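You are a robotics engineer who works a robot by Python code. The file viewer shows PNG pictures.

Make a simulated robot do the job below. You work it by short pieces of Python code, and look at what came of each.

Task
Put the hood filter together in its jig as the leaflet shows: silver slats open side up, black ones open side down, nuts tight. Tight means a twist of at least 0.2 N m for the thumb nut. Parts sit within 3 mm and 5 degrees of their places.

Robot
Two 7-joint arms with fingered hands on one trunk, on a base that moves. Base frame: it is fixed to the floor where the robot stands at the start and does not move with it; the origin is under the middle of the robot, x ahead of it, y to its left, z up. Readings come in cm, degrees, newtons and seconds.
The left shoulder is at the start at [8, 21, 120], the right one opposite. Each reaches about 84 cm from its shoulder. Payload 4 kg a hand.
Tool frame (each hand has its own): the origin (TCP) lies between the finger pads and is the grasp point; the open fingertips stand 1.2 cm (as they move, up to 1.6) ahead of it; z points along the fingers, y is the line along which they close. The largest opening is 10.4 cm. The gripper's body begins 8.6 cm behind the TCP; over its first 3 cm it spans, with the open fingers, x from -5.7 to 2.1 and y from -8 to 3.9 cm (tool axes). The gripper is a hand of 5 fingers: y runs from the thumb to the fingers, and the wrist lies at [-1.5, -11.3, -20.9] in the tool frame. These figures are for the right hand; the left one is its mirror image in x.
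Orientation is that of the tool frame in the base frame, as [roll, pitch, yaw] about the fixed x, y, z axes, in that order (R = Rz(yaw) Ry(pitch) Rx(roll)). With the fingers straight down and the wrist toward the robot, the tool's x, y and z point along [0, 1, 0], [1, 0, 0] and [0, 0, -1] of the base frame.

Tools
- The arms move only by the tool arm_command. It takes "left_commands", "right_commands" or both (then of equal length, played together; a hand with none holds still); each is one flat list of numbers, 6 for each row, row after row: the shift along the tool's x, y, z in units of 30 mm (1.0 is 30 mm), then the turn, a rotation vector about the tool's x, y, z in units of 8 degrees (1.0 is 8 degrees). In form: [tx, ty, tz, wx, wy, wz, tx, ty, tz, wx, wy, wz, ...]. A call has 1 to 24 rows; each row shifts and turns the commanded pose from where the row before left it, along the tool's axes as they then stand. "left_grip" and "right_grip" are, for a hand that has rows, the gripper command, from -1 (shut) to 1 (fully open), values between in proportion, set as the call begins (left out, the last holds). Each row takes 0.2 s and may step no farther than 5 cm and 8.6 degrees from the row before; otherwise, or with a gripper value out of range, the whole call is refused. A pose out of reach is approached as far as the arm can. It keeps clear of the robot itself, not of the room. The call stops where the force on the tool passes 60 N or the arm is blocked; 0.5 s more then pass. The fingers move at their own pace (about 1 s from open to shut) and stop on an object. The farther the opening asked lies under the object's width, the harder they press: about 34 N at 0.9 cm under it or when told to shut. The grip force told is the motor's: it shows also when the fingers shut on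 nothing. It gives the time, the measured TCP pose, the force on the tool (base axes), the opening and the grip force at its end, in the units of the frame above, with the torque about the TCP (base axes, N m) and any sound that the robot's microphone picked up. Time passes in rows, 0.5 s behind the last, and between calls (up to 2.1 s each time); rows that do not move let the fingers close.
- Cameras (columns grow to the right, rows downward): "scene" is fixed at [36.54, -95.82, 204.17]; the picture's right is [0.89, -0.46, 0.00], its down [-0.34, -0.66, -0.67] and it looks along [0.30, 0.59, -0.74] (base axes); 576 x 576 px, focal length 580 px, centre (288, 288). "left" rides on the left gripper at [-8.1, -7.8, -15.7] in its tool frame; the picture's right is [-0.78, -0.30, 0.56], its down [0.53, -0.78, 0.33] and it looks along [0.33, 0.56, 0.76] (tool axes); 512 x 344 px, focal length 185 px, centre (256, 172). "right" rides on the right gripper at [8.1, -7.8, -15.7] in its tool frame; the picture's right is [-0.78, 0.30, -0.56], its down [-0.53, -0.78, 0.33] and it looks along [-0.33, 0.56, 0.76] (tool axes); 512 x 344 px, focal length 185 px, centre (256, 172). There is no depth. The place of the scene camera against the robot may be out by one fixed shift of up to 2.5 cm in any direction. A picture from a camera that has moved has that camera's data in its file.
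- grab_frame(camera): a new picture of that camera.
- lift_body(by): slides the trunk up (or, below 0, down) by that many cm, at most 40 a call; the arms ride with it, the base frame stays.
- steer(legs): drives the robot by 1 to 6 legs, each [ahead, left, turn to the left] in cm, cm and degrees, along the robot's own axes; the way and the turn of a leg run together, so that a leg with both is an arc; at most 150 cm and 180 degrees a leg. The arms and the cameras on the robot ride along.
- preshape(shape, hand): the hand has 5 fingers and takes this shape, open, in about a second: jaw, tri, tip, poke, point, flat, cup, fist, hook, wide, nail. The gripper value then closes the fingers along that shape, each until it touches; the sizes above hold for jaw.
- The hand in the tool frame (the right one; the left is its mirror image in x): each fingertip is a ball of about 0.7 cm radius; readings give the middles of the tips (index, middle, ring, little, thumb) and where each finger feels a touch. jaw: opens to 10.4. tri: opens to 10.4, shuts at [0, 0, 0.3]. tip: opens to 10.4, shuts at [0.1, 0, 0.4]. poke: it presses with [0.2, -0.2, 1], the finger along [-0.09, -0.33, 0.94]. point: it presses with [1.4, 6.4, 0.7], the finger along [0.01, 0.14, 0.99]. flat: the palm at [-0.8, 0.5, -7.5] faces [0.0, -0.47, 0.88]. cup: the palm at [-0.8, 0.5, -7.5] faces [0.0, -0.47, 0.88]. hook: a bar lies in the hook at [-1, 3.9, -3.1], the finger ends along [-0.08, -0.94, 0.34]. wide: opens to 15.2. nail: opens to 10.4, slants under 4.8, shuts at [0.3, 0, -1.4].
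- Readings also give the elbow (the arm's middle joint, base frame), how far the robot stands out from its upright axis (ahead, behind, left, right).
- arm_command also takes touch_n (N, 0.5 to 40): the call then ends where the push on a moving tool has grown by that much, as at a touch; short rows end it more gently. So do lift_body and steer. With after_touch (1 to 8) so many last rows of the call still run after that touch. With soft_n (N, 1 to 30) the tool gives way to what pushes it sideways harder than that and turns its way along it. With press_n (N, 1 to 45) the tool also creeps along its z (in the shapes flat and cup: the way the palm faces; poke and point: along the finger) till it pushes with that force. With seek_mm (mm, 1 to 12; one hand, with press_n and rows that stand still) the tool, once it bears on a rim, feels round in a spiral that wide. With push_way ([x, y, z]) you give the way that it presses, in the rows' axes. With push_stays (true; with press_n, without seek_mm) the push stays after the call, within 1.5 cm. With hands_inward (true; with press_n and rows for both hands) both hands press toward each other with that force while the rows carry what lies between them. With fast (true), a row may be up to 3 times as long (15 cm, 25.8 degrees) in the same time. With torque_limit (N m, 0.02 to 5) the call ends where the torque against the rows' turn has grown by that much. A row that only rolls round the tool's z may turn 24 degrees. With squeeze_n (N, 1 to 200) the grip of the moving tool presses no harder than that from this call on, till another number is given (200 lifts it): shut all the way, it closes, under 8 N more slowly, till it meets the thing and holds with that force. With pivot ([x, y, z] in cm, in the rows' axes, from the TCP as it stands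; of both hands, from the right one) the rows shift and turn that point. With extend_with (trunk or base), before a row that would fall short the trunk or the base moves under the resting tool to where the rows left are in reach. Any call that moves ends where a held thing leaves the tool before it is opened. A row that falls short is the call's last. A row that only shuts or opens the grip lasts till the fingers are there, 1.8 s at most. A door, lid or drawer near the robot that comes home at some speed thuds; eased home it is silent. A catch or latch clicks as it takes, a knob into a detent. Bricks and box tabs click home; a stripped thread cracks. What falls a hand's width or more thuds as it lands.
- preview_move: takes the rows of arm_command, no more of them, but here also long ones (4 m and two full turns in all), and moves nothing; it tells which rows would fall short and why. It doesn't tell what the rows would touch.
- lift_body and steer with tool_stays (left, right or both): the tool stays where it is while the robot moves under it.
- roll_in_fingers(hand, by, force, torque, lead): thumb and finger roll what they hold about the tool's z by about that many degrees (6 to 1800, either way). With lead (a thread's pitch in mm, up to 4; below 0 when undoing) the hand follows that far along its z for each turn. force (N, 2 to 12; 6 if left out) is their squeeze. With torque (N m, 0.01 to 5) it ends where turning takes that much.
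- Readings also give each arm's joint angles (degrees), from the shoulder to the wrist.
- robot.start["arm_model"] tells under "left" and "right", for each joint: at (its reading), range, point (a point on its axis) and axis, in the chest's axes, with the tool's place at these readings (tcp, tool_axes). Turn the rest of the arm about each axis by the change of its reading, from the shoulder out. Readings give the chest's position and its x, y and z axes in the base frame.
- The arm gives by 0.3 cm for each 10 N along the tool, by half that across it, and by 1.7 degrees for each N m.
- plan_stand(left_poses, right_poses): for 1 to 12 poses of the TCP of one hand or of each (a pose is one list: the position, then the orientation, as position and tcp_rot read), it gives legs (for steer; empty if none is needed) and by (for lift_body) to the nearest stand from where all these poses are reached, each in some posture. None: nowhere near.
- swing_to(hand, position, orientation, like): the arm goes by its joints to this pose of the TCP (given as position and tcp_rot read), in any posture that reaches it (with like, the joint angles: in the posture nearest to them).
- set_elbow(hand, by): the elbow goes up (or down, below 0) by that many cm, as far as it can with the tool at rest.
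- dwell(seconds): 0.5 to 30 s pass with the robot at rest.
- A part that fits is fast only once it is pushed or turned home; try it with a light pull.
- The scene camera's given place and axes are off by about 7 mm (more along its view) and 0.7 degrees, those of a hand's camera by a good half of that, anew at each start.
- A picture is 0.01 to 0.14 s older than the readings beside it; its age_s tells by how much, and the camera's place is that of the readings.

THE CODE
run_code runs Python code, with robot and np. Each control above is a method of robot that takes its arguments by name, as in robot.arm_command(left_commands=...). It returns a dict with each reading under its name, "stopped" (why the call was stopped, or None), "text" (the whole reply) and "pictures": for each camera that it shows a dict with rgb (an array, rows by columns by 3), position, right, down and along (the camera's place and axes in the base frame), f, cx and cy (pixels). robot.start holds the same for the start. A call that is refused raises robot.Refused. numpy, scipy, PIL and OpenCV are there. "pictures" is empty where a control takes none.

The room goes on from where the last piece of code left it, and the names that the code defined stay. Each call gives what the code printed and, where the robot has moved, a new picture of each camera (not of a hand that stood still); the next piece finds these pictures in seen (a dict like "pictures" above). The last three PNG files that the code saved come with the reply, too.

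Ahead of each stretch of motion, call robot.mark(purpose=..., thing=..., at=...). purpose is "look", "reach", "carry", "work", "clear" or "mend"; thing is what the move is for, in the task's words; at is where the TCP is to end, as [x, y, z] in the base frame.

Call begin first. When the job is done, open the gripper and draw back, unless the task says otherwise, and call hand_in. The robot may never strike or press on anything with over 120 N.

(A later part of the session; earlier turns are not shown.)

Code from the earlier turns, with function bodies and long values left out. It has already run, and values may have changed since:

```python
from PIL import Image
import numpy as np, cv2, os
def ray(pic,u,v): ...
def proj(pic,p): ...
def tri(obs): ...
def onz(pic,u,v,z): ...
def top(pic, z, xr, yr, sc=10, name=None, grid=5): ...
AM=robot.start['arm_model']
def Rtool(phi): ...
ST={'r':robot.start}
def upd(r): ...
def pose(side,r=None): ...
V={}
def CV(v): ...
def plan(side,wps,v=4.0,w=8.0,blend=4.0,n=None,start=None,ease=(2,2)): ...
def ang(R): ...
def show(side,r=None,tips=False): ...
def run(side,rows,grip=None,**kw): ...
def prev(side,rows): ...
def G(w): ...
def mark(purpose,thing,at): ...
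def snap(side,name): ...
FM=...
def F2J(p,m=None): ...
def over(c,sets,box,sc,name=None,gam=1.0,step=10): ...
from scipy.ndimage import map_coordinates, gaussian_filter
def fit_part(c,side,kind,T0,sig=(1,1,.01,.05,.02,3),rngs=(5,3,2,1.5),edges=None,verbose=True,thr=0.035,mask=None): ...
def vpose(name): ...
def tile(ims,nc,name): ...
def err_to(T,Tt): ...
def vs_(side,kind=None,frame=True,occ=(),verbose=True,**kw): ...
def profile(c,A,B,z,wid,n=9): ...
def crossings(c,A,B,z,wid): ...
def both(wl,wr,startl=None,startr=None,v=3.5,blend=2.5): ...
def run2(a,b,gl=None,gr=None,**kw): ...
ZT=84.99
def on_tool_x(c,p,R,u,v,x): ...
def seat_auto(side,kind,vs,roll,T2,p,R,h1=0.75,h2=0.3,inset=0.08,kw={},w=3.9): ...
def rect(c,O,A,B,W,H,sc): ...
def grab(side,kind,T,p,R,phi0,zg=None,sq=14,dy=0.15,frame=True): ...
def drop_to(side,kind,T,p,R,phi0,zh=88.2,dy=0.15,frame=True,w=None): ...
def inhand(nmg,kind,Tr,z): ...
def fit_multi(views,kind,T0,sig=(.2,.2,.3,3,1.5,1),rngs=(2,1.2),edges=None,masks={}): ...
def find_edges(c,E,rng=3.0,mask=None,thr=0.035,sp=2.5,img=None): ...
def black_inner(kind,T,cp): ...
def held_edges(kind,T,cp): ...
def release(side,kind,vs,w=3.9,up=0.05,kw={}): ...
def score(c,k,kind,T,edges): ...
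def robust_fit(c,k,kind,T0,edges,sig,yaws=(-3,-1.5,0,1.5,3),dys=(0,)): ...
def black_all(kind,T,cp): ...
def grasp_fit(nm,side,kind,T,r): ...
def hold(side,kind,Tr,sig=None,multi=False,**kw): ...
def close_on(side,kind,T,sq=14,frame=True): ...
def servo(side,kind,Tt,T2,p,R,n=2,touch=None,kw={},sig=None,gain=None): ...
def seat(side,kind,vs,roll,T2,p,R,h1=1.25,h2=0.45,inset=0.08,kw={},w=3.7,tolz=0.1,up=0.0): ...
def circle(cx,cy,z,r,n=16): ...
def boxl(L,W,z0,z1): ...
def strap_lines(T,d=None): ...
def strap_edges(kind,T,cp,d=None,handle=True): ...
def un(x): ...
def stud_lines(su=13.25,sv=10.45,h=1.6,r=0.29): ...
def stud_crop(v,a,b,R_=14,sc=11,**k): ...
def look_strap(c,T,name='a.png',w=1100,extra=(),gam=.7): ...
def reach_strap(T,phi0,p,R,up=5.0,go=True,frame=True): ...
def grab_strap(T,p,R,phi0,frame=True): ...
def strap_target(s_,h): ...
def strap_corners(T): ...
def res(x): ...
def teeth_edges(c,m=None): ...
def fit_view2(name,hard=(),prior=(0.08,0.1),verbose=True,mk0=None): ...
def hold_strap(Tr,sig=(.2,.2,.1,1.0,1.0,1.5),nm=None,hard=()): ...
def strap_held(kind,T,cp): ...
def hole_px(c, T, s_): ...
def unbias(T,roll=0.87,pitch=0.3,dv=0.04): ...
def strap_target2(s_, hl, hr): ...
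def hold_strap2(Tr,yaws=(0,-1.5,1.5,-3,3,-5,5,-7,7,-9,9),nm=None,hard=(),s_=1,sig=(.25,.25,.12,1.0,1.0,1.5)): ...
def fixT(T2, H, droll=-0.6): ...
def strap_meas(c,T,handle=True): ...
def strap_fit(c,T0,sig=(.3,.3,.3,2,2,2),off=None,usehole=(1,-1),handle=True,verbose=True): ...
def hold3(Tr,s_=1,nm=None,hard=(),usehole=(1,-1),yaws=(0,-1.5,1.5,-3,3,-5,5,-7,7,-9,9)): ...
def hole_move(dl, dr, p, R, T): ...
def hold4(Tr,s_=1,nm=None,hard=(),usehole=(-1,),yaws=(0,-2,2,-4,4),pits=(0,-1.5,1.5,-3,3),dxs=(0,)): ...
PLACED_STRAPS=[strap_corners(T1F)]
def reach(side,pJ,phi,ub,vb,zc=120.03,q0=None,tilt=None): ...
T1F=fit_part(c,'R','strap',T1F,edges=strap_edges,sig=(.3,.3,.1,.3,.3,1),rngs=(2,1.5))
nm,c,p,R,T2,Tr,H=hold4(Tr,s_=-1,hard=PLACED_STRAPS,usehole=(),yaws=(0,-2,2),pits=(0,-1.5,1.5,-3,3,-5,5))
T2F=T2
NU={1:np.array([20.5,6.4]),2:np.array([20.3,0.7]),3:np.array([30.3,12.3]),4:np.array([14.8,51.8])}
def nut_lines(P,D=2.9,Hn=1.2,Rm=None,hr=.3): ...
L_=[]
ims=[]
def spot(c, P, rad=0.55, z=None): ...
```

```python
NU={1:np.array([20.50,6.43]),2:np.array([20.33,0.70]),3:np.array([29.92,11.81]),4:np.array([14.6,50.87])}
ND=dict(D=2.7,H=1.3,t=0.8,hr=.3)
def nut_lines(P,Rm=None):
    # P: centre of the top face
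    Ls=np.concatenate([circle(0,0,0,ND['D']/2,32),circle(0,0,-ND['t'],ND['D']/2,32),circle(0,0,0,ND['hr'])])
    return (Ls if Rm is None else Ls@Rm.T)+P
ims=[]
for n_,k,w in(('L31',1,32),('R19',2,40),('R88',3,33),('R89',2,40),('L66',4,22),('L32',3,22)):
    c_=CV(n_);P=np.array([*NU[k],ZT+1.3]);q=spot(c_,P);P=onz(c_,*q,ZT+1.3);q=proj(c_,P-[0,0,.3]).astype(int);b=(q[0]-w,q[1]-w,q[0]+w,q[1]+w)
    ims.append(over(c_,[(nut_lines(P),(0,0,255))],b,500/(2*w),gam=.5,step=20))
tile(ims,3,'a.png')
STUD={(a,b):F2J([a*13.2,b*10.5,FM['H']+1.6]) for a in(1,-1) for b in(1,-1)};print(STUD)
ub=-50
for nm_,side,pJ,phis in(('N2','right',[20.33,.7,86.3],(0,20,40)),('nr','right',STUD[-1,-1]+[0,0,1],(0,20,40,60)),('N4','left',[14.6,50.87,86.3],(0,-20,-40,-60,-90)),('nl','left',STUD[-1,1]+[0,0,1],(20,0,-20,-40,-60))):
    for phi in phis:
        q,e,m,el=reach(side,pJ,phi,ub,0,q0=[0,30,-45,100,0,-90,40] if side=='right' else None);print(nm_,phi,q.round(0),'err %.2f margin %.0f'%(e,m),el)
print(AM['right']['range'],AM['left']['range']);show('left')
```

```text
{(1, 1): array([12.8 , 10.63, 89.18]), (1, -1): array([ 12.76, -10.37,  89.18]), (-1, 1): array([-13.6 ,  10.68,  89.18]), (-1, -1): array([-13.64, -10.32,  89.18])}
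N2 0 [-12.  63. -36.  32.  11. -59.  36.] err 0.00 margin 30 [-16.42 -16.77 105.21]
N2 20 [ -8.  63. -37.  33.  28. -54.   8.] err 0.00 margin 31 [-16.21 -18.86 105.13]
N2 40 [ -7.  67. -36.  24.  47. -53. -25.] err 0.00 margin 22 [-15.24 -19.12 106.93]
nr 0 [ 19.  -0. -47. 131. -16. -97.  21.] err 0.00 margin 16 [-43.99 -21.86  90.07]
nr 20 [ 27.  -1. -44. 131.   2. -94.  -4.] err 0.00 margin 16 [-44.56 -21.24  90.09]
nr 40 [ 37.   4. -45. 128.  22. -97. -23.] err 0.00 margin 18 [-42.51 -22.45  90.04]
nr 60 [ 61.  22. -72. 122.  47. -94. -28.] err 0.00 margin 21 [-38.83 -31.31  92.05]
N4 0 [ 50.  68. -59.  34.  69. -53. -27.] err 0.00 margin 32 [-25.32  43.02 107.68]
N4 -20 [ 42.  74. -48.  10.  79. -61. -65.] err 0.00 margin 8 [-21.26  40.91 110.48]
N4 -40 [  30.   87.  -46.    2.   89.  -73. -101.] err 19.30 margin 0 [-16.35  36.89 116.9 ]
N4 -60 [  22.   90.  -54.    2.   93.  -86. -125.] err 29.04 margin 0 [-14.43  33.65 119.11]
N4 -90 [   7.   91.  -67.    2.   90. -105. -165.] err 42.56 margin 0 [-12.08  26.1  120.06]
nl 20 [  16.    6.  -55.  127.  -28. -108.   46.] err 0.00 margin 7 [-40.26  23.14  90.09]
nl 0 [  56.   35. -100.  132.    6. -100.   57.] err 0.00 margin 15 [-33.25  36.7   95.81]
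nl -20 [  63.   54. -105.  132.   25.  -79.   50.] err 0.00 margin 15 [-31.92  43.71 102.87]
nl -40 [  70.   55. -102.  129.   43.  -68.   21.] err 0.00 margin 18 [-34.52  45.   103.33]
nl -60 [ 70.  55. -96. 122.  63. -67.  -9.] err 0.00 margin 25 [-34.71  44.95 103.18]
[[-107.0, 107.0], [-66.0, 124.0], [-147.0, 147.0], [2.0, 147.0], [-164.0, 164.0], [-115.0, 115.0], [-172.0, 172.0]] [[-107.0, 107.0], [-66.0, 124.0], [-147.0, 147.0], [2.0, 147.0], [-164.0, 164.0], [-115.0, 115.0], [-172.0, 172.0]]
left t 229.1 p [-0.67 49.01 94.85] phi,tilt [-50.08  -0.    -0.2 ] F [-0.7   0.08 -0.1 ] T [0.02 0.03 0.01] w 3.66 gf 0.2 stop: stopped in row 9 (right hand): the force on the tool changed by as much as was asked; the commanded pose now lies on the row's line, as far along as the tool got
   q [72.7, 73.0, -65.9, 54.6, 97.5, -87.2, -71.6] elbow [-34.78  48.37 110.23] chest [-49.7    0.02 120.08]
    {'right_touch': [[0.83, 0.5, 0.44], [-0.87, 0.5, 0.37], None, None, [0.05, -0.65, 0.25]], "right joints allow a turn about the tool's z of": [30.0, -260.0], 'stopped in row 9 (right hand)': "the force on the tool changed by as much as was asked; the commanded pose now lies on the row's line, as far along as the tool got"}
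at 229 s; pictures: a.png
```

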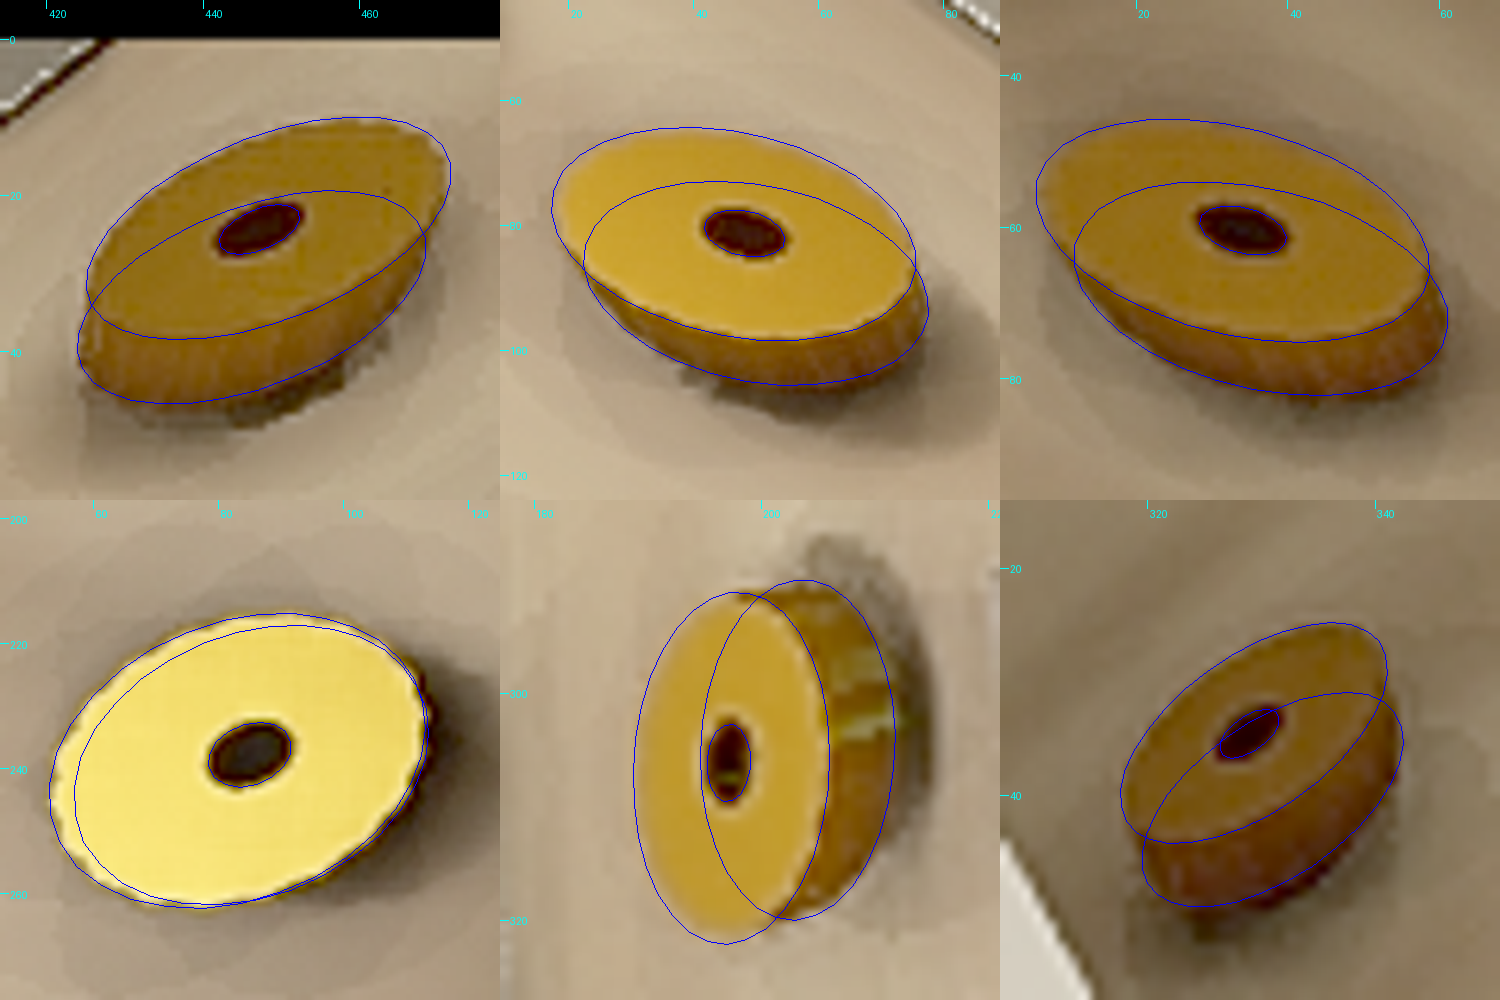

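```python
nm_='R101' if 'R101' in V else None;print([k for k in V if k[0]=='R'][-8:])
c_=CV('R101');p_,R_=vpose('R101')
def onx(px,py,x):
    o,d=ray(c_,px,py);o=R_.T@(o-p_);d=R_.T@d;return o+d*(x-o[0])/d[0]
for px,py in((254,172),(267,155),(296,140)):print(onx(px,py,1.6))
print(V['R101']['r']['right_fingertips'])
Ls=[]
for y in range(0,8):Ls.append([p_+R_@[0.9,y,1],p_+R_@[0.9,y,-9]])
for z in range(-9,2):Ls.append([p_+R_@[0.9,0,z],p_+R_@[0.9,7,z]])
over(c_,[(np.array(Ls),(0,255,0))],(230,100,370,220),8,'a.png',gam=.55)
snap('scene','S106');cs=CV('S106');pl,Rl=pose('left');Ls=[]
for y in range(0,8):Ls.append([pl+Rl@[-0.8,y,1],pl+Rl@[-0.8,y,-9]])
for z in range(-9,2,2):Ls.append([pl+Rl@[-0.8,0,z],pl+Rl@[-0.8,7,z]])
q=proj(cs,pl).astype(int);tile([over(cs,[],(q[0]-35,q[1]-45,q[0]+35,q[1]+15),11,gam=.55),over(cs,[(np.array(Ls),(0,255,0))],(q[0]-35,q[1]-45,q[0]+35,q[1]+15),11,gam=.55)],2,'b.png')
```

```text
['R98', 'R99', 'R100', 'R101', 'R102', 'R103', 'R104', 'R105']
[ 1.6   2.9  -0.77]
[ 1.6   4.45 -2.3 ]
[ 1.6   3.76 -6.56]
[[0.81, 1.99, 0.34], [-0.84, 2.14, 0.4], [-2.52, -0.64, -5.5], [-3.69, -0.83, -6.19], [-0.06, -2.16, 0.29]]
at 229 s; pictures: a.png, b.png
```

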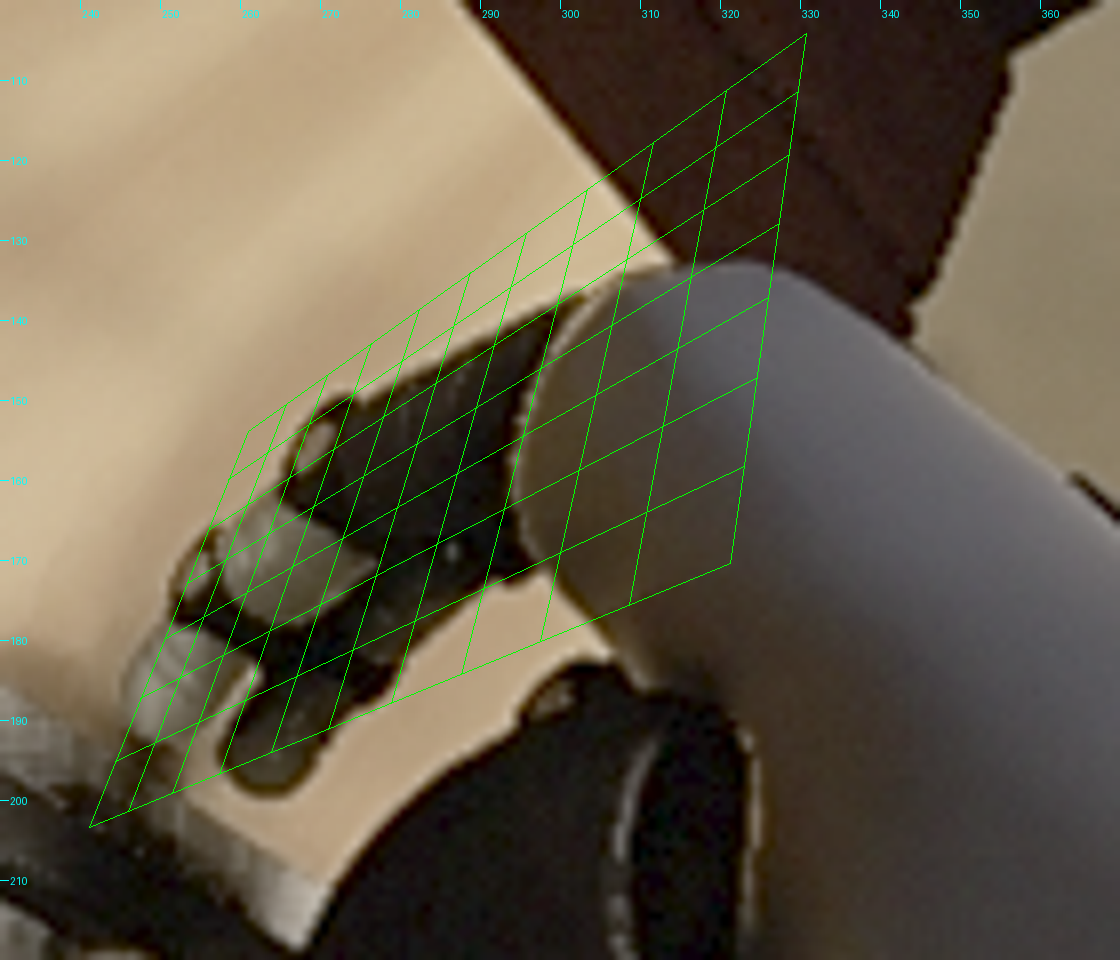

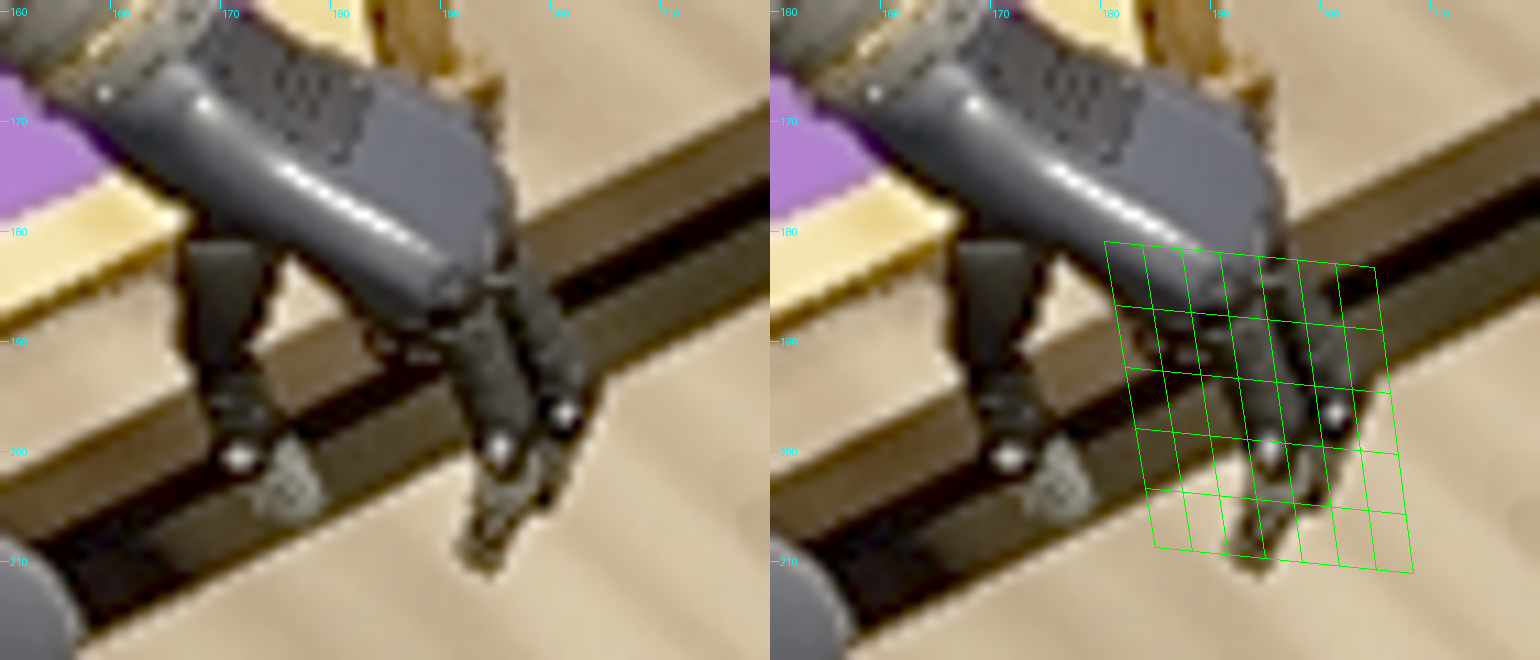

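```python
p,R=pose('right')
mark('clear','strap',p+[0,0,5])
PH=15;Rn=Rtool(PH);P2=np.array([*NU[2],ZT+1.3])
hov=np.array([*NU[2],93.0])
rows=np.vstack([np.zeros((2,6)),plan('right',[(p+[0,0,5.5],R),(hov,Rn)],v=4,start=(p,R),blend=3,ease=(3,2))]);tx=prev('right',rows);print(len(rows),tx[:200])
assert tx.startswith('every row')
r=run('right',rows[:5],grip=G(2.8)) if False else None
```

```text
14 every row is in reach
right fingertips at the last pose, as now bent (base frame): [[103.1, -3.8, 92.6], [104.0, -5.2, 92.6], [103.7, -7.4, 99.6], [104.2, -8.5, 100.1], [101.7, -5.6, 92.7]]
at 229 s; pictures: scene
```

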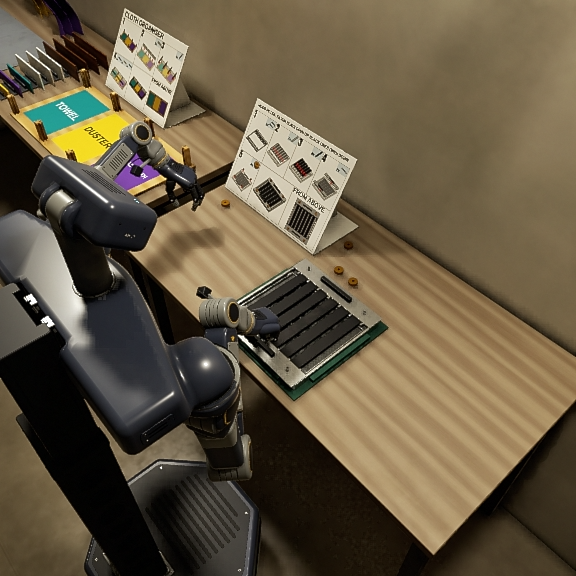

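```python
c_=CV('R101');p_,R_=vpose('R101')
print('thumb pin',onx(244.5,232,0.9),onx(244.5,232,0.7))
Ls=[]
for y in range(-7,1):Ls.append([p_+R_@[0.,y,1],p_+R_@[0.,y,-5]])
for z in range(-5,2):Ls.append([p_+R_@[0.,-7,z],p_+R_@[0.,0,z]])
a=over(c_,[(np.array(Ls),(0,255,0))],(220,195,300,275),9,gam=.5)
Ls=[]
for y in range(-7,1):Ls.append([pl+Rl@[0,y,1],pl+Rl@[0,y,-5]])
for z in range(-5,2):Ls.append([pl+Rl@[0,-7,z],pl+Rl@[0,0,z]])
q=proj(cs,pl).astype(int);b=over(cs,[(np.array(Ls),(0,255,0))],(q[0]-25,q[1]-25,q[0]+5,q[1]+5),24,gam=.55)
tile([a,b],2,'a.png')
top(CV('R88'),85.5,(10,34),(-14,16),sc=30,name='b.png',grid=2)
for phi in(30,40,45,50,60):
    q,e,m,el=reach('right',[*NU[2],86.4],phi,-50,0,q0=[0,30,-45,100,0,-90,40]);print(phi,q.round(0),'err %.2f margin %.0f'%(e,m),el)
```

```text
thumb pin [ 0.9  -3.3  -1.92] [ 0.7  -3.18 -1.52]
30 [ -7.  65. -37.  30.  38. -53.  -8.] err 0.00 margin 28 [-15.81 -19.29 105.79]
40 [ -7.  67. -36.  24.  47. -53. -25.] err 0.00 margin 22 [-15.23 -19.14 106.95]
45 [ -8.  69. -35.  20.  52. -54. -34.] err 0.00 margin 18 [-14.86 -18.76 107.81]
50 [ -9.  71. -33.  14.  56. -54. -44.] err 0.00 margin 12 [-14.41 -18.11 108.99]
60 [-13.  80. -28.   2.  63. -55. -65.] err 5.52 margin 0 [-13.42 -15.81 113.13]
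at 229 s; pictures: a.png, b.png
```

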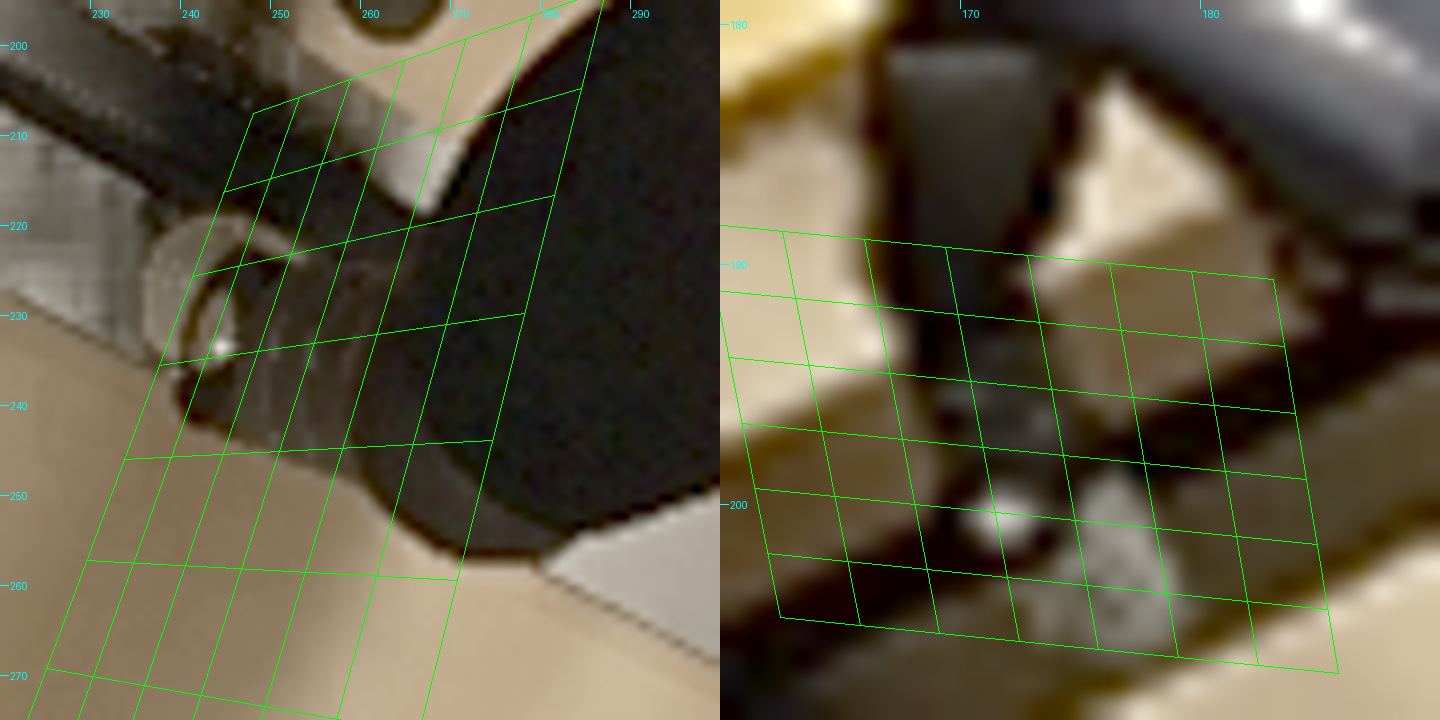

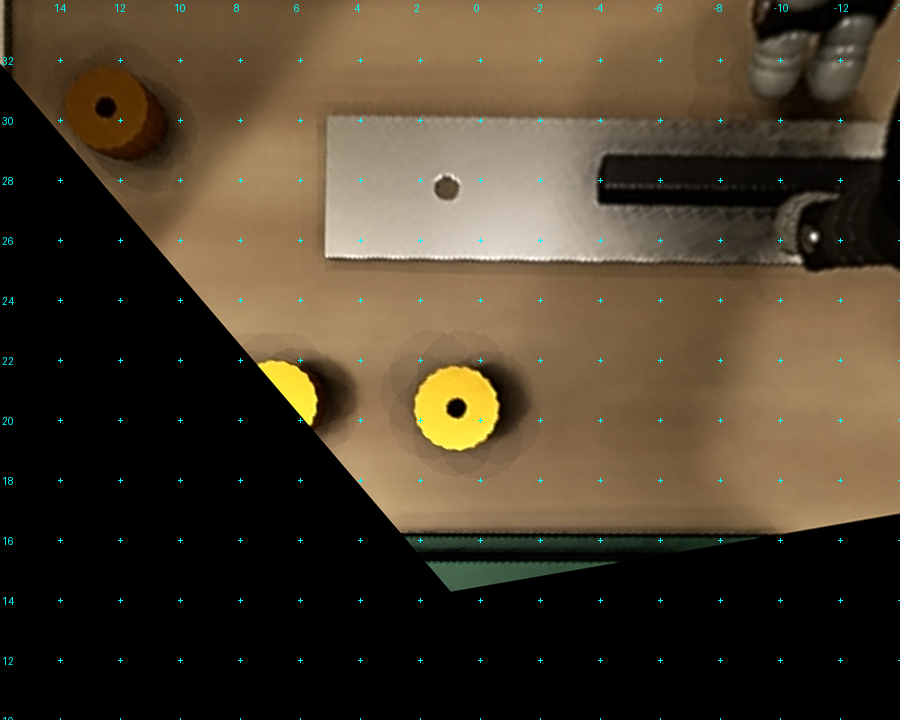

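```python
p,R=pose('right')
PH=40;Rn=Rtool(PH);hov=np.array([*NU[2],93.0])-[1.0,0,0]
rows=np.vstack([np.zeros((2,6)),plan('right',[(p+[0,0,5.5],R),(hov,Rn)],v=4,start=(p,R),blend=3,ease=(3,2))])
tx=prev('right',np.vstack([rows,plan('right',[(np.array([*NU[2],86.4]),Rn)],start=(hov,Rn))]));print(len(rows),tx[:200])
assert tx.startswith('every row')
mark('clear','strap',p+[0,0,5])
r=run('right',rows[:2],grip=G(2.8)) if False else None
mark('reach','thumb nut',[*NU[2],86.4])
r=run('right',rows,grip=G(3.0));show('right')
r=upd(robot.preshape(shape='tip',hand='right'));show('right',tips=True)
nm,c,p,R=vs_('right',frame=False);c=fit_view2(nm,hard=PLACED_STRAPS);p,R=vpose(nm)
for k in(1,2,3):
    try:print(k,onz(c,*spot(c,np.array([*NU[k],86.29])),86.29))
    except Exception as e:print(k,e)
snap('scene','S107');cs=CV('S107')
for T,s_ in((T1F,1),(T2F,-1)):
    Ts=fit_part(cs,'S','strap',T,edges=strap_edges,sig=(.3,.3,.02,.1,.1,1),rngs=(2,1.5),verbose=False);print(err_to(Ts,strap_target(s_,0)))
```

```text
14 every row is in reach
right fingertips at the last pose, as now bent (base frame): [[102.6, -3.7, 86.0], [104.0, -4.7, 86.0], [104.6, -6.8, 93.0], [105.5, -7.5, 93.5], [102.1, -5.9, 86.1]]
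right t 233.4 p [19.2   0.79 92.93] phi,tilt [40.42 -0.2   0.1 ] F [ 0.72 -0.81  0.3 ] T [-0.02  0.04 -0.01] w 2.79 gf 0.0 stop: None
   q [-11.9, 64.5, -7.6, 38.8, 22.4, -68.9, -25.2] elbow [-16.42 -16.18 105.41] chest [-49.59   0.02 119.96]
    {"right joints allow a turn about the tool's z of": [80.0, -30.0]}
right t 234.3 p [19.37  0.86 93.09] phi,tilt [40.22 -0.4  -0.  ] F [0.37 0.21 0.5 ] T [-0.02 -0.   -0.02] w 9.17 gf 0.1 stop: None
   q [-11.9, 64.6, -7.6, 38.7, 22.3, -68.6, -25.2] elbow [-16.42 -16.18 105.41] chest [-49.6    0.02 119.96]
   tips [[0.11, 5.8, 0.23], [-0.92, -0.2, -4.55], [-2.42, -0.74, -5.46], [-3.65, -0.76, -6.2], [-0.07, -5.85, 0.15]]
R106 view corr [-0.04 -0.01 -0.12 -0.02  0.01  0.02] sd [0.04 0.04 0.03] n 154 mad 0.21 teeth [(0, 18, -0.19), (1, 18, -0.07), (2, 16, -0.04)]
1 [20.45  6.44 86.29]
2 [20.28  0.71 86.29]
3 [29.77 11.79 86.29]
(array([ 0.09, -0.06,  0.17]), array([0.04, 0.07, 0.13]))
(array([-0.02, -0.02,  0.26]), array([-0.16, -0.63, -0.1 ]))
at 235 s; pictures: scene, right
```

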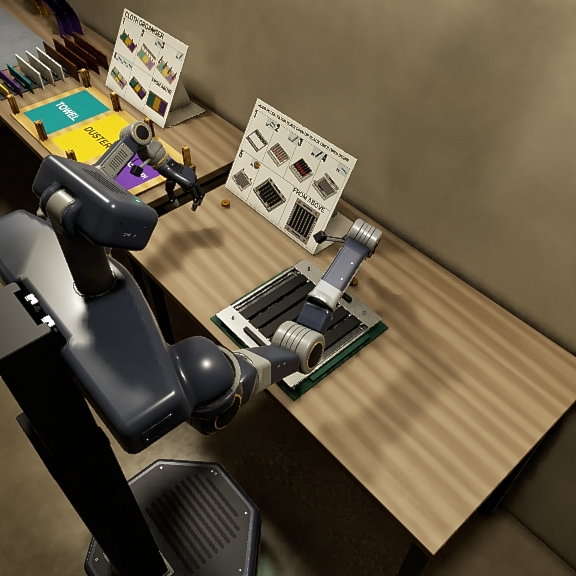

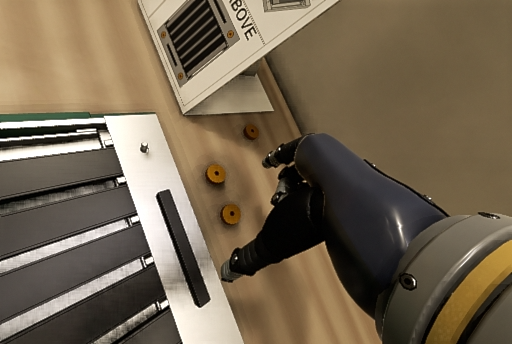

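```python
def nut_look(c,P,name='a.png',w=34,extra=(),Rm=None):
    q=proj(c,P).astype(int);b=(q[0]-w,q[1]-w,q[0]+w,q[1]+w)
    tile([over(c,[],b,600/(2*w),gam=.55,step=20),over(c,[(nut_lines(P,Rm),(0,0,255))]+list(extra),b,600/(2*w),gam=.55,step=20)],2,name)
def tips(side):
    f=np.array(ST['r'][side+'_fingertips'],float);return f[0],f[4]
NU[2]=np.array([20.30,0.71])
tgt=np.array([*NU[2],88.2])-Rn@[0.05,0,0]
rows=plan('right',[(tgt+[0,0,2.6],Rn),(tgt,Rn)],v=1.1,start=(p,R),blend=1.2,ease=(2,2));print(len(rows))
r=run('right',rows,grip=G(3.9));show('right',tips=True)
nm,c,p,R=vs_('right',frame=False);c=fit_view2(nm,hard=PLACED_STRAPS);p,R=vpose(nm)
P=onz(c,*spot(c,np.array([*NU[2],86.29])),86.29);print('nut',P,'tool',p,ang(R),'in tool',R.T@(P-p))
a,b=tips('right');nut_look(c,P,w=45,extra=[(np.concatenate([circle(0,0,0,.7)+p+R@a,circle(0,0,0,.7)+p+R@b]),(255,0,0))])
```

```text
7
right t 239.0 p [20.51  0.7  88.38] phi,tilt [40.02  0.3  -0.1 ] F [1.03 0.76 0.1 ] T [-0.01  0.02  0.01] w 3.93 gf 0.1 stop: None
   q [-12.4, 64.8, -7.0, 29.1, 23.2, -60.3, -28.6] elbow [-16.3  -16.03 105.62] chest [-49.6    0.03 119.96]
   tips [[0.11, 2.52, 0.41], [-0.86, -0.46, -4.68], [-2.42, -0.74, -5.46], [-3.64, -0.89, -6.23], [0.02, -2.68, 0.34]]
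    {"right joints allow a turn about the tool's z of": [70.0, -20.0]}
R107 view corr [-0.04  0.03 -0.18  0.01  0.01  0.  ] sd [0.03 0.03 0.02] n 144 mad 0.17 teeth [(0, 27, -0.19), (1, 28, -0.08), (2, 24, -0.01)]
nut [20.29  0.68 86.29] tool [20.31  0.69 88.23] [39.89  0.02  0.05] in tool [ 0.   -0.01  1.94]
at 239 s; pictures: scene, right, a.png
```

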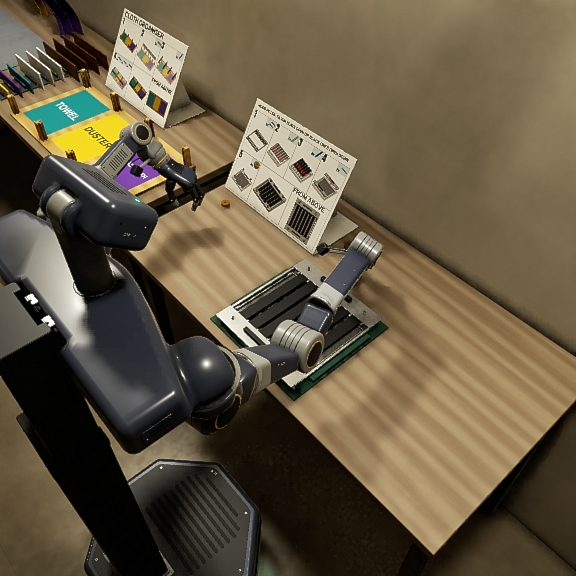

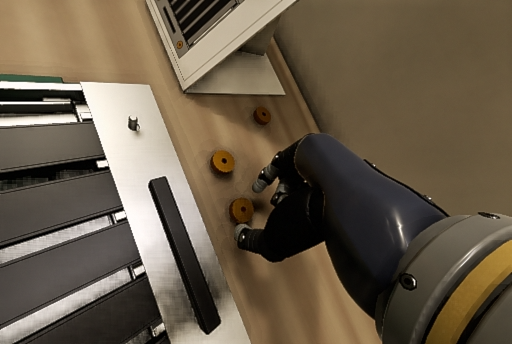

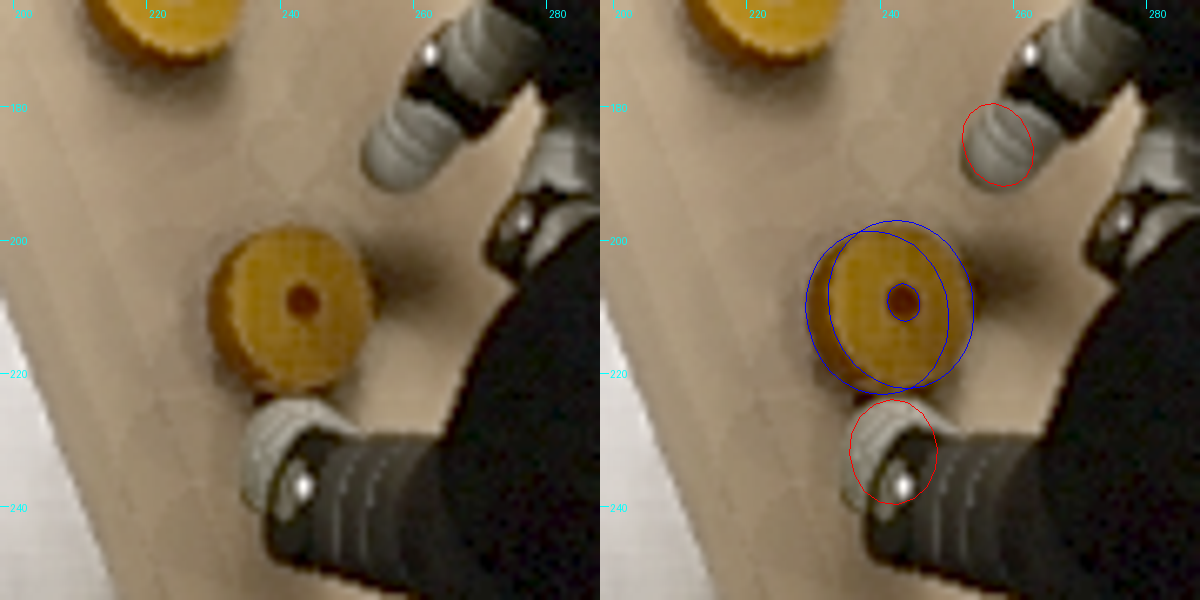

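```python
pp=np.array([P[0],P[1],86.36])+R@[-0.05,0.08,0]
r=run('right',plan('right',[(pp+[0,0,1.0],Rn),(pp,Rn)],v=0.55,start=(p,R),blend=0.4,ease=(0,2)),touch_n=3);show('right',tips=True)
assert pose('right')[0][2]<86.7
r=run('right',np.zeros((1,6)),grip=-1,squeeze_n=9);show('right',tips=True)
nm,c,p,R=vs_('right',frame=False);c=fit_view2(nm,hard=PLACED_STRAPS);p,R=vpose(nm)
P=onz(c,*spot(c,np.array([*NU[2],86.29])),86.29);Pn=R.T@(P-p);print('nut',P,'tool',p,ang(R),'in tool',Pn)
a,b=tips('right');nut_look(c,P,w=36,extra=[(np.concatenate([circle(0,0,0,.7)+p+R@a,circle(0,0,0,.7)+p+R@b]),(255,0,0))])
```

```text
right t 240.3 p [20.44  0.73 86.45] phi,tilt [40.02  0.3  -0.1 ] F [ 0.52 -1.17 -0.3 ] T [-0.01 -0.03  0.  ] w 4.09 gf 0.1 stop: None
   q [-12.6, 64.4, -6.7, 26.4, 23.6, -57.4, -29.9] elbow [-16.67 -16.16 105.32] chest [-49.6    0.03 119.96]
   tips [[0.08, 2.69, 0.43], [-0.86, -0.46, -4.68], [-2.42, -0.74, -5.46], [-3.64, -0.89, -6.23], [-0.01, -2.79, 0.32]]
    {"right joints allow a turn about the tool's z of": [70.0, -10.0]}
right t 242.0 p [20.44  0.72 86.45] phi,tilt [40.02  0.3  -0.1 ] F [ 0.36 -0.2  -0.4 ] T [ 0.03  0.02 -0.02] w 2.21 gf 3.8 stop: None
   q [-12.6, 64.3, -6.8, 26.5, 23.6, -57.4, -29.9] elbow [-16.67 -16.16 105.32] chest [-49.6    0.02 119.96]
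   tips [[0.09, 1.78, 0.37], [-0.79, -0.38, -5.16], [-2.5, -0.68, -6.01], [-3.64, -0.71, -6.59], [-0.04, -1.8, 0.29]]
    {'left_mean force': [-0.17, -0.1, -0.12], 'right_mean force': [-0.03, 0.04, 0.12], 'right_touch': [[0.21, 1.5, 0.39], None, None, None, [0.2, -1.21, 0.3]], "right joints allow a turn about the tool's z of": [70.0, -10.0]}
R108 view corr [ 0.03 -0.06 -0.08  0.01 -0.   -0.  ] sd [0.03 0.02 0.02] n 131 mad 0.18 teeth [(0, 33, -0.37), (1, 27, -0.17), (2, 19, 0.05)]
nut [20.55  0.82 86.29] tool [20.5   0.7  86.43] [39.82  0.05 -0.1 ] in tool [0.06 0.12 0.14]
at 242 s; pictures: scene, right, a.png
```

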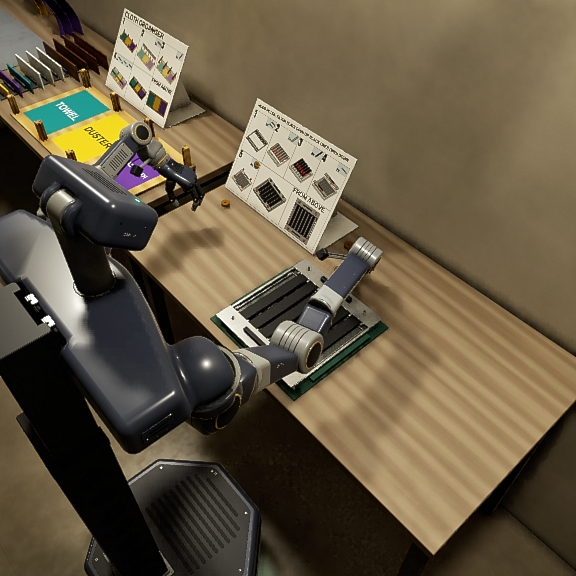

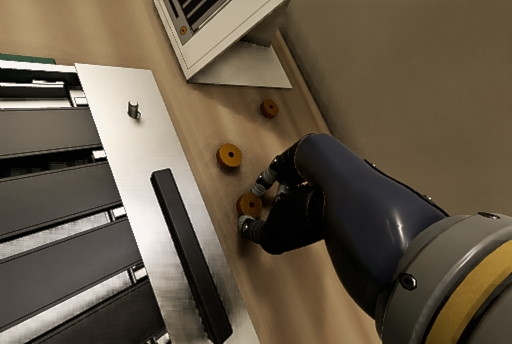

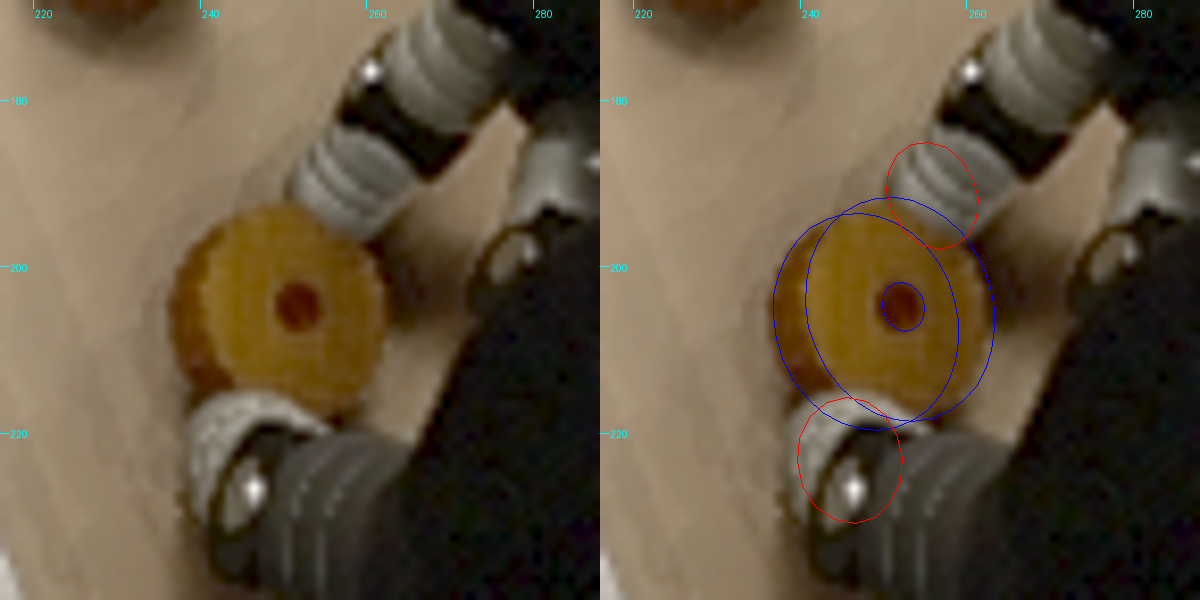

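```python
S=STUD[-1,-1];Rs=Rtool(30)
pt=S+[0,0,1.1+1.3]-Rs@Pn
rows=plan('right',[(np.array([p[0],p[1],93.5]),R),(pt+[0,0,2],Rs),(pt,Rs)],v=3.6,start=(p,R),blend=2.5,ease=(3,3));tx=prev('right',rows);print(len(rows),tx[:200])
assert tx.startswith('every row')
mark('carry','thumb nut',pt-[0,0,1.2])
r=run('right',rows);show('right',tips=True)
def nut_view(side,Pn,S=None,w=36):
    nm,c,p,R=vs_(side,frame=False);c=fit_view2(nm,hard=PLACED_STRAPS);p,R=vpose(nm)
    q=spot(c,p+R@Pn);o,d=ray(c,*q);o=R.T@(o-p);d=R.T@d;Pn2=o+d*(Pn[2]-o[2])/d[2];P=p+R@Pn2
    print('tool',p,ang(R),'nut in tool',Pn2,'nut top',P,'' if S is None else ('rel. stud top',P-S))
    a,b=tips(side);nut_look(c,P,w=w,extra=[(np.concatenate([circle(0,0,0,.7)+p+R@a,circle(0,0,0,.7)+p+R@b]),(255,0,0)),(stud_lines(13.2,10.5),(0,255,0))])
    return nm,c,p,R,Pn2,P
nm,c,p,R,Pn,P=nut_view('right',Pn,S)
```

```text
15 every row is in reach
right fingertips at the last pose, as now bent (base frame): [[74.0, -23.3, 91.3], [73.1, -25.5, 96.9], [74.0, -26.9, 97.7], [74.8, -27.8, 98.3], [71.5, -25.9, 91.4]]
right t 245.5 p [-13.62 -10.72  91.87] phi,tilt [30.32  0.3  -0.1 ] F [ 0.11 -0.75 -0.3 ] T [-0.03  0.01  0.02] w 2.2 gf 4.2 stop: None
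   q [-2.9, 4.0, -8.0, 131.8, 12.4, -100.4, -13.6] elbow [-41.92 -21.48  89.74] chest [-49.63   0.06 119.98]
   tips [[0.09, 1.78, 0.37], [-0.79, -0.3, -5.69], [-2.48, -0.52, -6.43], [-3.71, -0.59, -6.91], [-0.04, -1.8, 0.29]]
    {'right_touch': [[0.2, 1.35, 0.36], None, None, None, [0.23, -1.17, 0.22]], "right joints allow a turn about the tool's z of": [60.0, -220.0]}
R109 view corr [-0.03 -0.01  0.03  0.04 -0.    0.08] sd [0.03 0.05 0.04] n 248 mad 0.09 teeth []
tool [-13.77 -10.64  91.83] [30.31  0.21 -0.03] nut in tool [0.06 0.07 0.14] nut top [-13.74 -10.56  91.69] ('rel. stud top', array([-0.1 , -0.24,  2.51]))
at 246 s; pictures: scene, right, a.png
```

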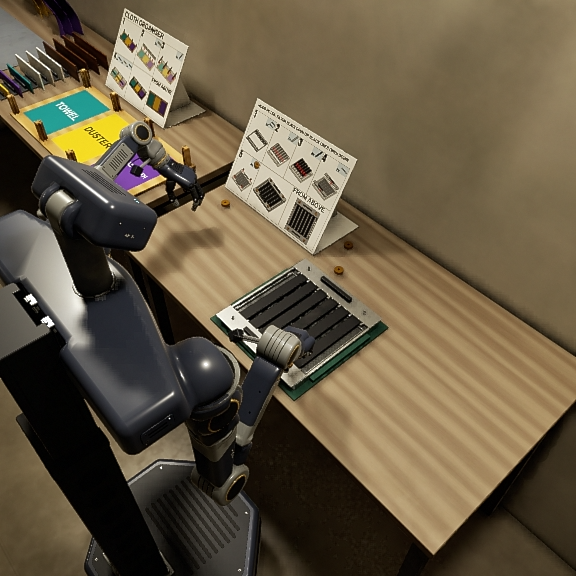

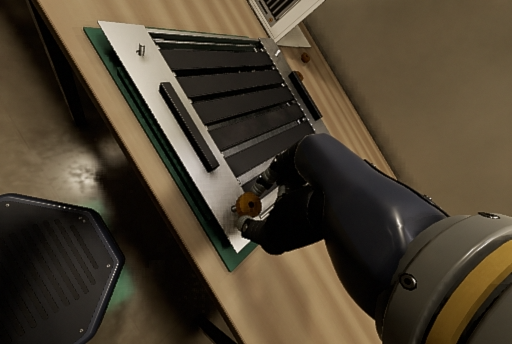

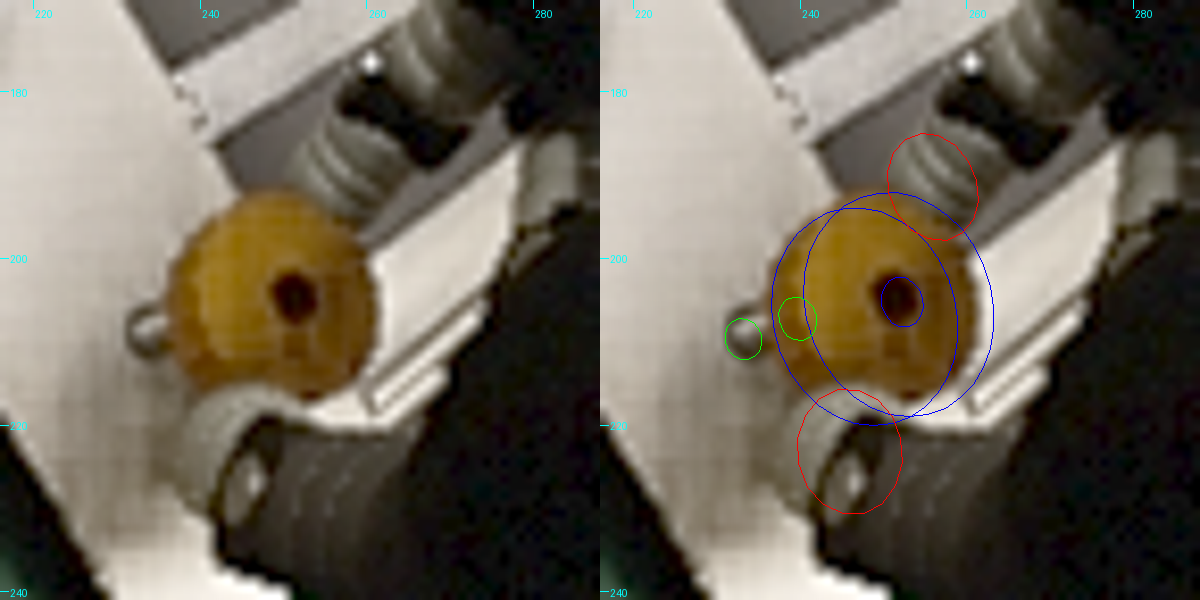

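```python
def spot(c,P,rad=0.55):
    q=proj(c,P);s=c['f']/((P-c['position'])@c['along']);x0,y0=int(q[0])-20,int(q[1])-20
    rgb=np.pad(c['rgb'].astype(float),((25,25),(25,25),(0,0)),mode='edge')[y0+25:y0+66,x0+25:x0+66];I=rgb@[.45,.55,0]
    ys,xs=np.mgrid[0:41,0:41]+.5;xs=xs+x0;ys=ys+y0
    m=np.hypot(xs-q[0],ys-q[1])<max(3,rad*s);Ig=gaussian_filter(I,max(.6,.12*s));i=np.argmin(np.where(m,Ig,1e9));q=np.array([xs.flat[i],ys.flat[i]])
    for it in range(4):
        d=np.hypot(xs-q[0],ys-q[1]);ring=(d>0.45*s+.5)&(d<0.7*s+1.2)
        A=np.c_[np.ones(ring.sum()),xs[ring]-q[0],ys[ring]-q[1]];k=np.linalg.lstsq(A,I[ring],rcond=None)[0];bg=k[0]+k[1]*(xs-q[0])+k[2]*(ys-q[1])
        J=I/np.maximum(bg,5);lo=J[d<0.3*s+.5].min();w=np.clip(((1-J)/(1-lo)-0.3)/0.4,0,1)*(d<0.5*s+.7);q=np.array([(w*xs).sum(),(w*ys).sum()])/w.sum()
    return q
for n_ in('R108','R109'):
    c_=CV(n_);p_,R_=vpose(n_);q=spot(c_,p_+R_@Pn);o,d=ray(c_,*q);o=R_.T@(o-p_);d=R_.T@d;Pn2=o+d*(0.14-o[2])/d[2];print(q,Pn2,p_+R_@Pn2-S)
Pn=Pn2
pa=S+[0,0,0.55+1.3]-Rs@Pn;pb=S+[0,0,-0.5+1.3]-Rs@Pn
rows=np.vstack([plan('right',[(pa,Rs)],v=0.35,start=(p,R),ease=(0,0)),plan('right',[(pb,Rs)],v=0.15,start=(pa,Rs),ease=(0,0))]);print(len(rows),pa,pb)
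r=run('right',rows,touch_n=2.5);show('right',tips=True)
nm,c,p,R,Pn2,P=nut_view('right',Pn,S)
```

```text
[251.76 204.81] [0.13 0.07 0.14] [34.11 11.17 -2.89]
[251.49 204.7 ] [0.16 0.07 0.14] [-0.15 -0.15  2.51]
10 [-13.62 -10.5   91.17] [-13.62 -10.5   90.12]
right t 248.0 p [-13.63 -10.56  90.18] phi,tilt [29.82 -0.1   0.1 ] F [ 0.58 -0.15 -0.1 ] T [0.04 0.02 0.03] w 2.05 gf 4.3 stop: None
   q [-3.0, 0.1, -8.1, 130.4, 11.6, -94.7, -14.5] elbow [-44.11 -21.67  89.89] chest [-49.64   0.03 119.98]
   tips [[0.05, 1.75, 0.38], [-0.81, -0.25, -5.71], [-2.51, -0.53, -6.22], [-3.61, -0.7, -6.77], [-0.04, -1.8, 0.29]]
    {'right_touch': [[0.14, 1.32, 0.41], None, None, None, [0.16, -1.09, 0.42]], "right joints allow a turn about the tool's z of": [60.0, -50.0]}
R110 view corr [ 0.04  0.04 -0.05 -0.04  0.07  0.02] sd [0.03 0.05 0.04] n 262 mad 0.09 teeth [(2, 3, -0.41)]
tool [-13.64 -10.46  90.09] [29.79 -0.09  0.04] nut in tool [0.24 0.03 0.14] nut top [-13.73 -10.24  89.95] ('rel. stud top', array([-0.09,  0.08,  0.76]))
at 248 s; pictures: scene, right, a.png
```

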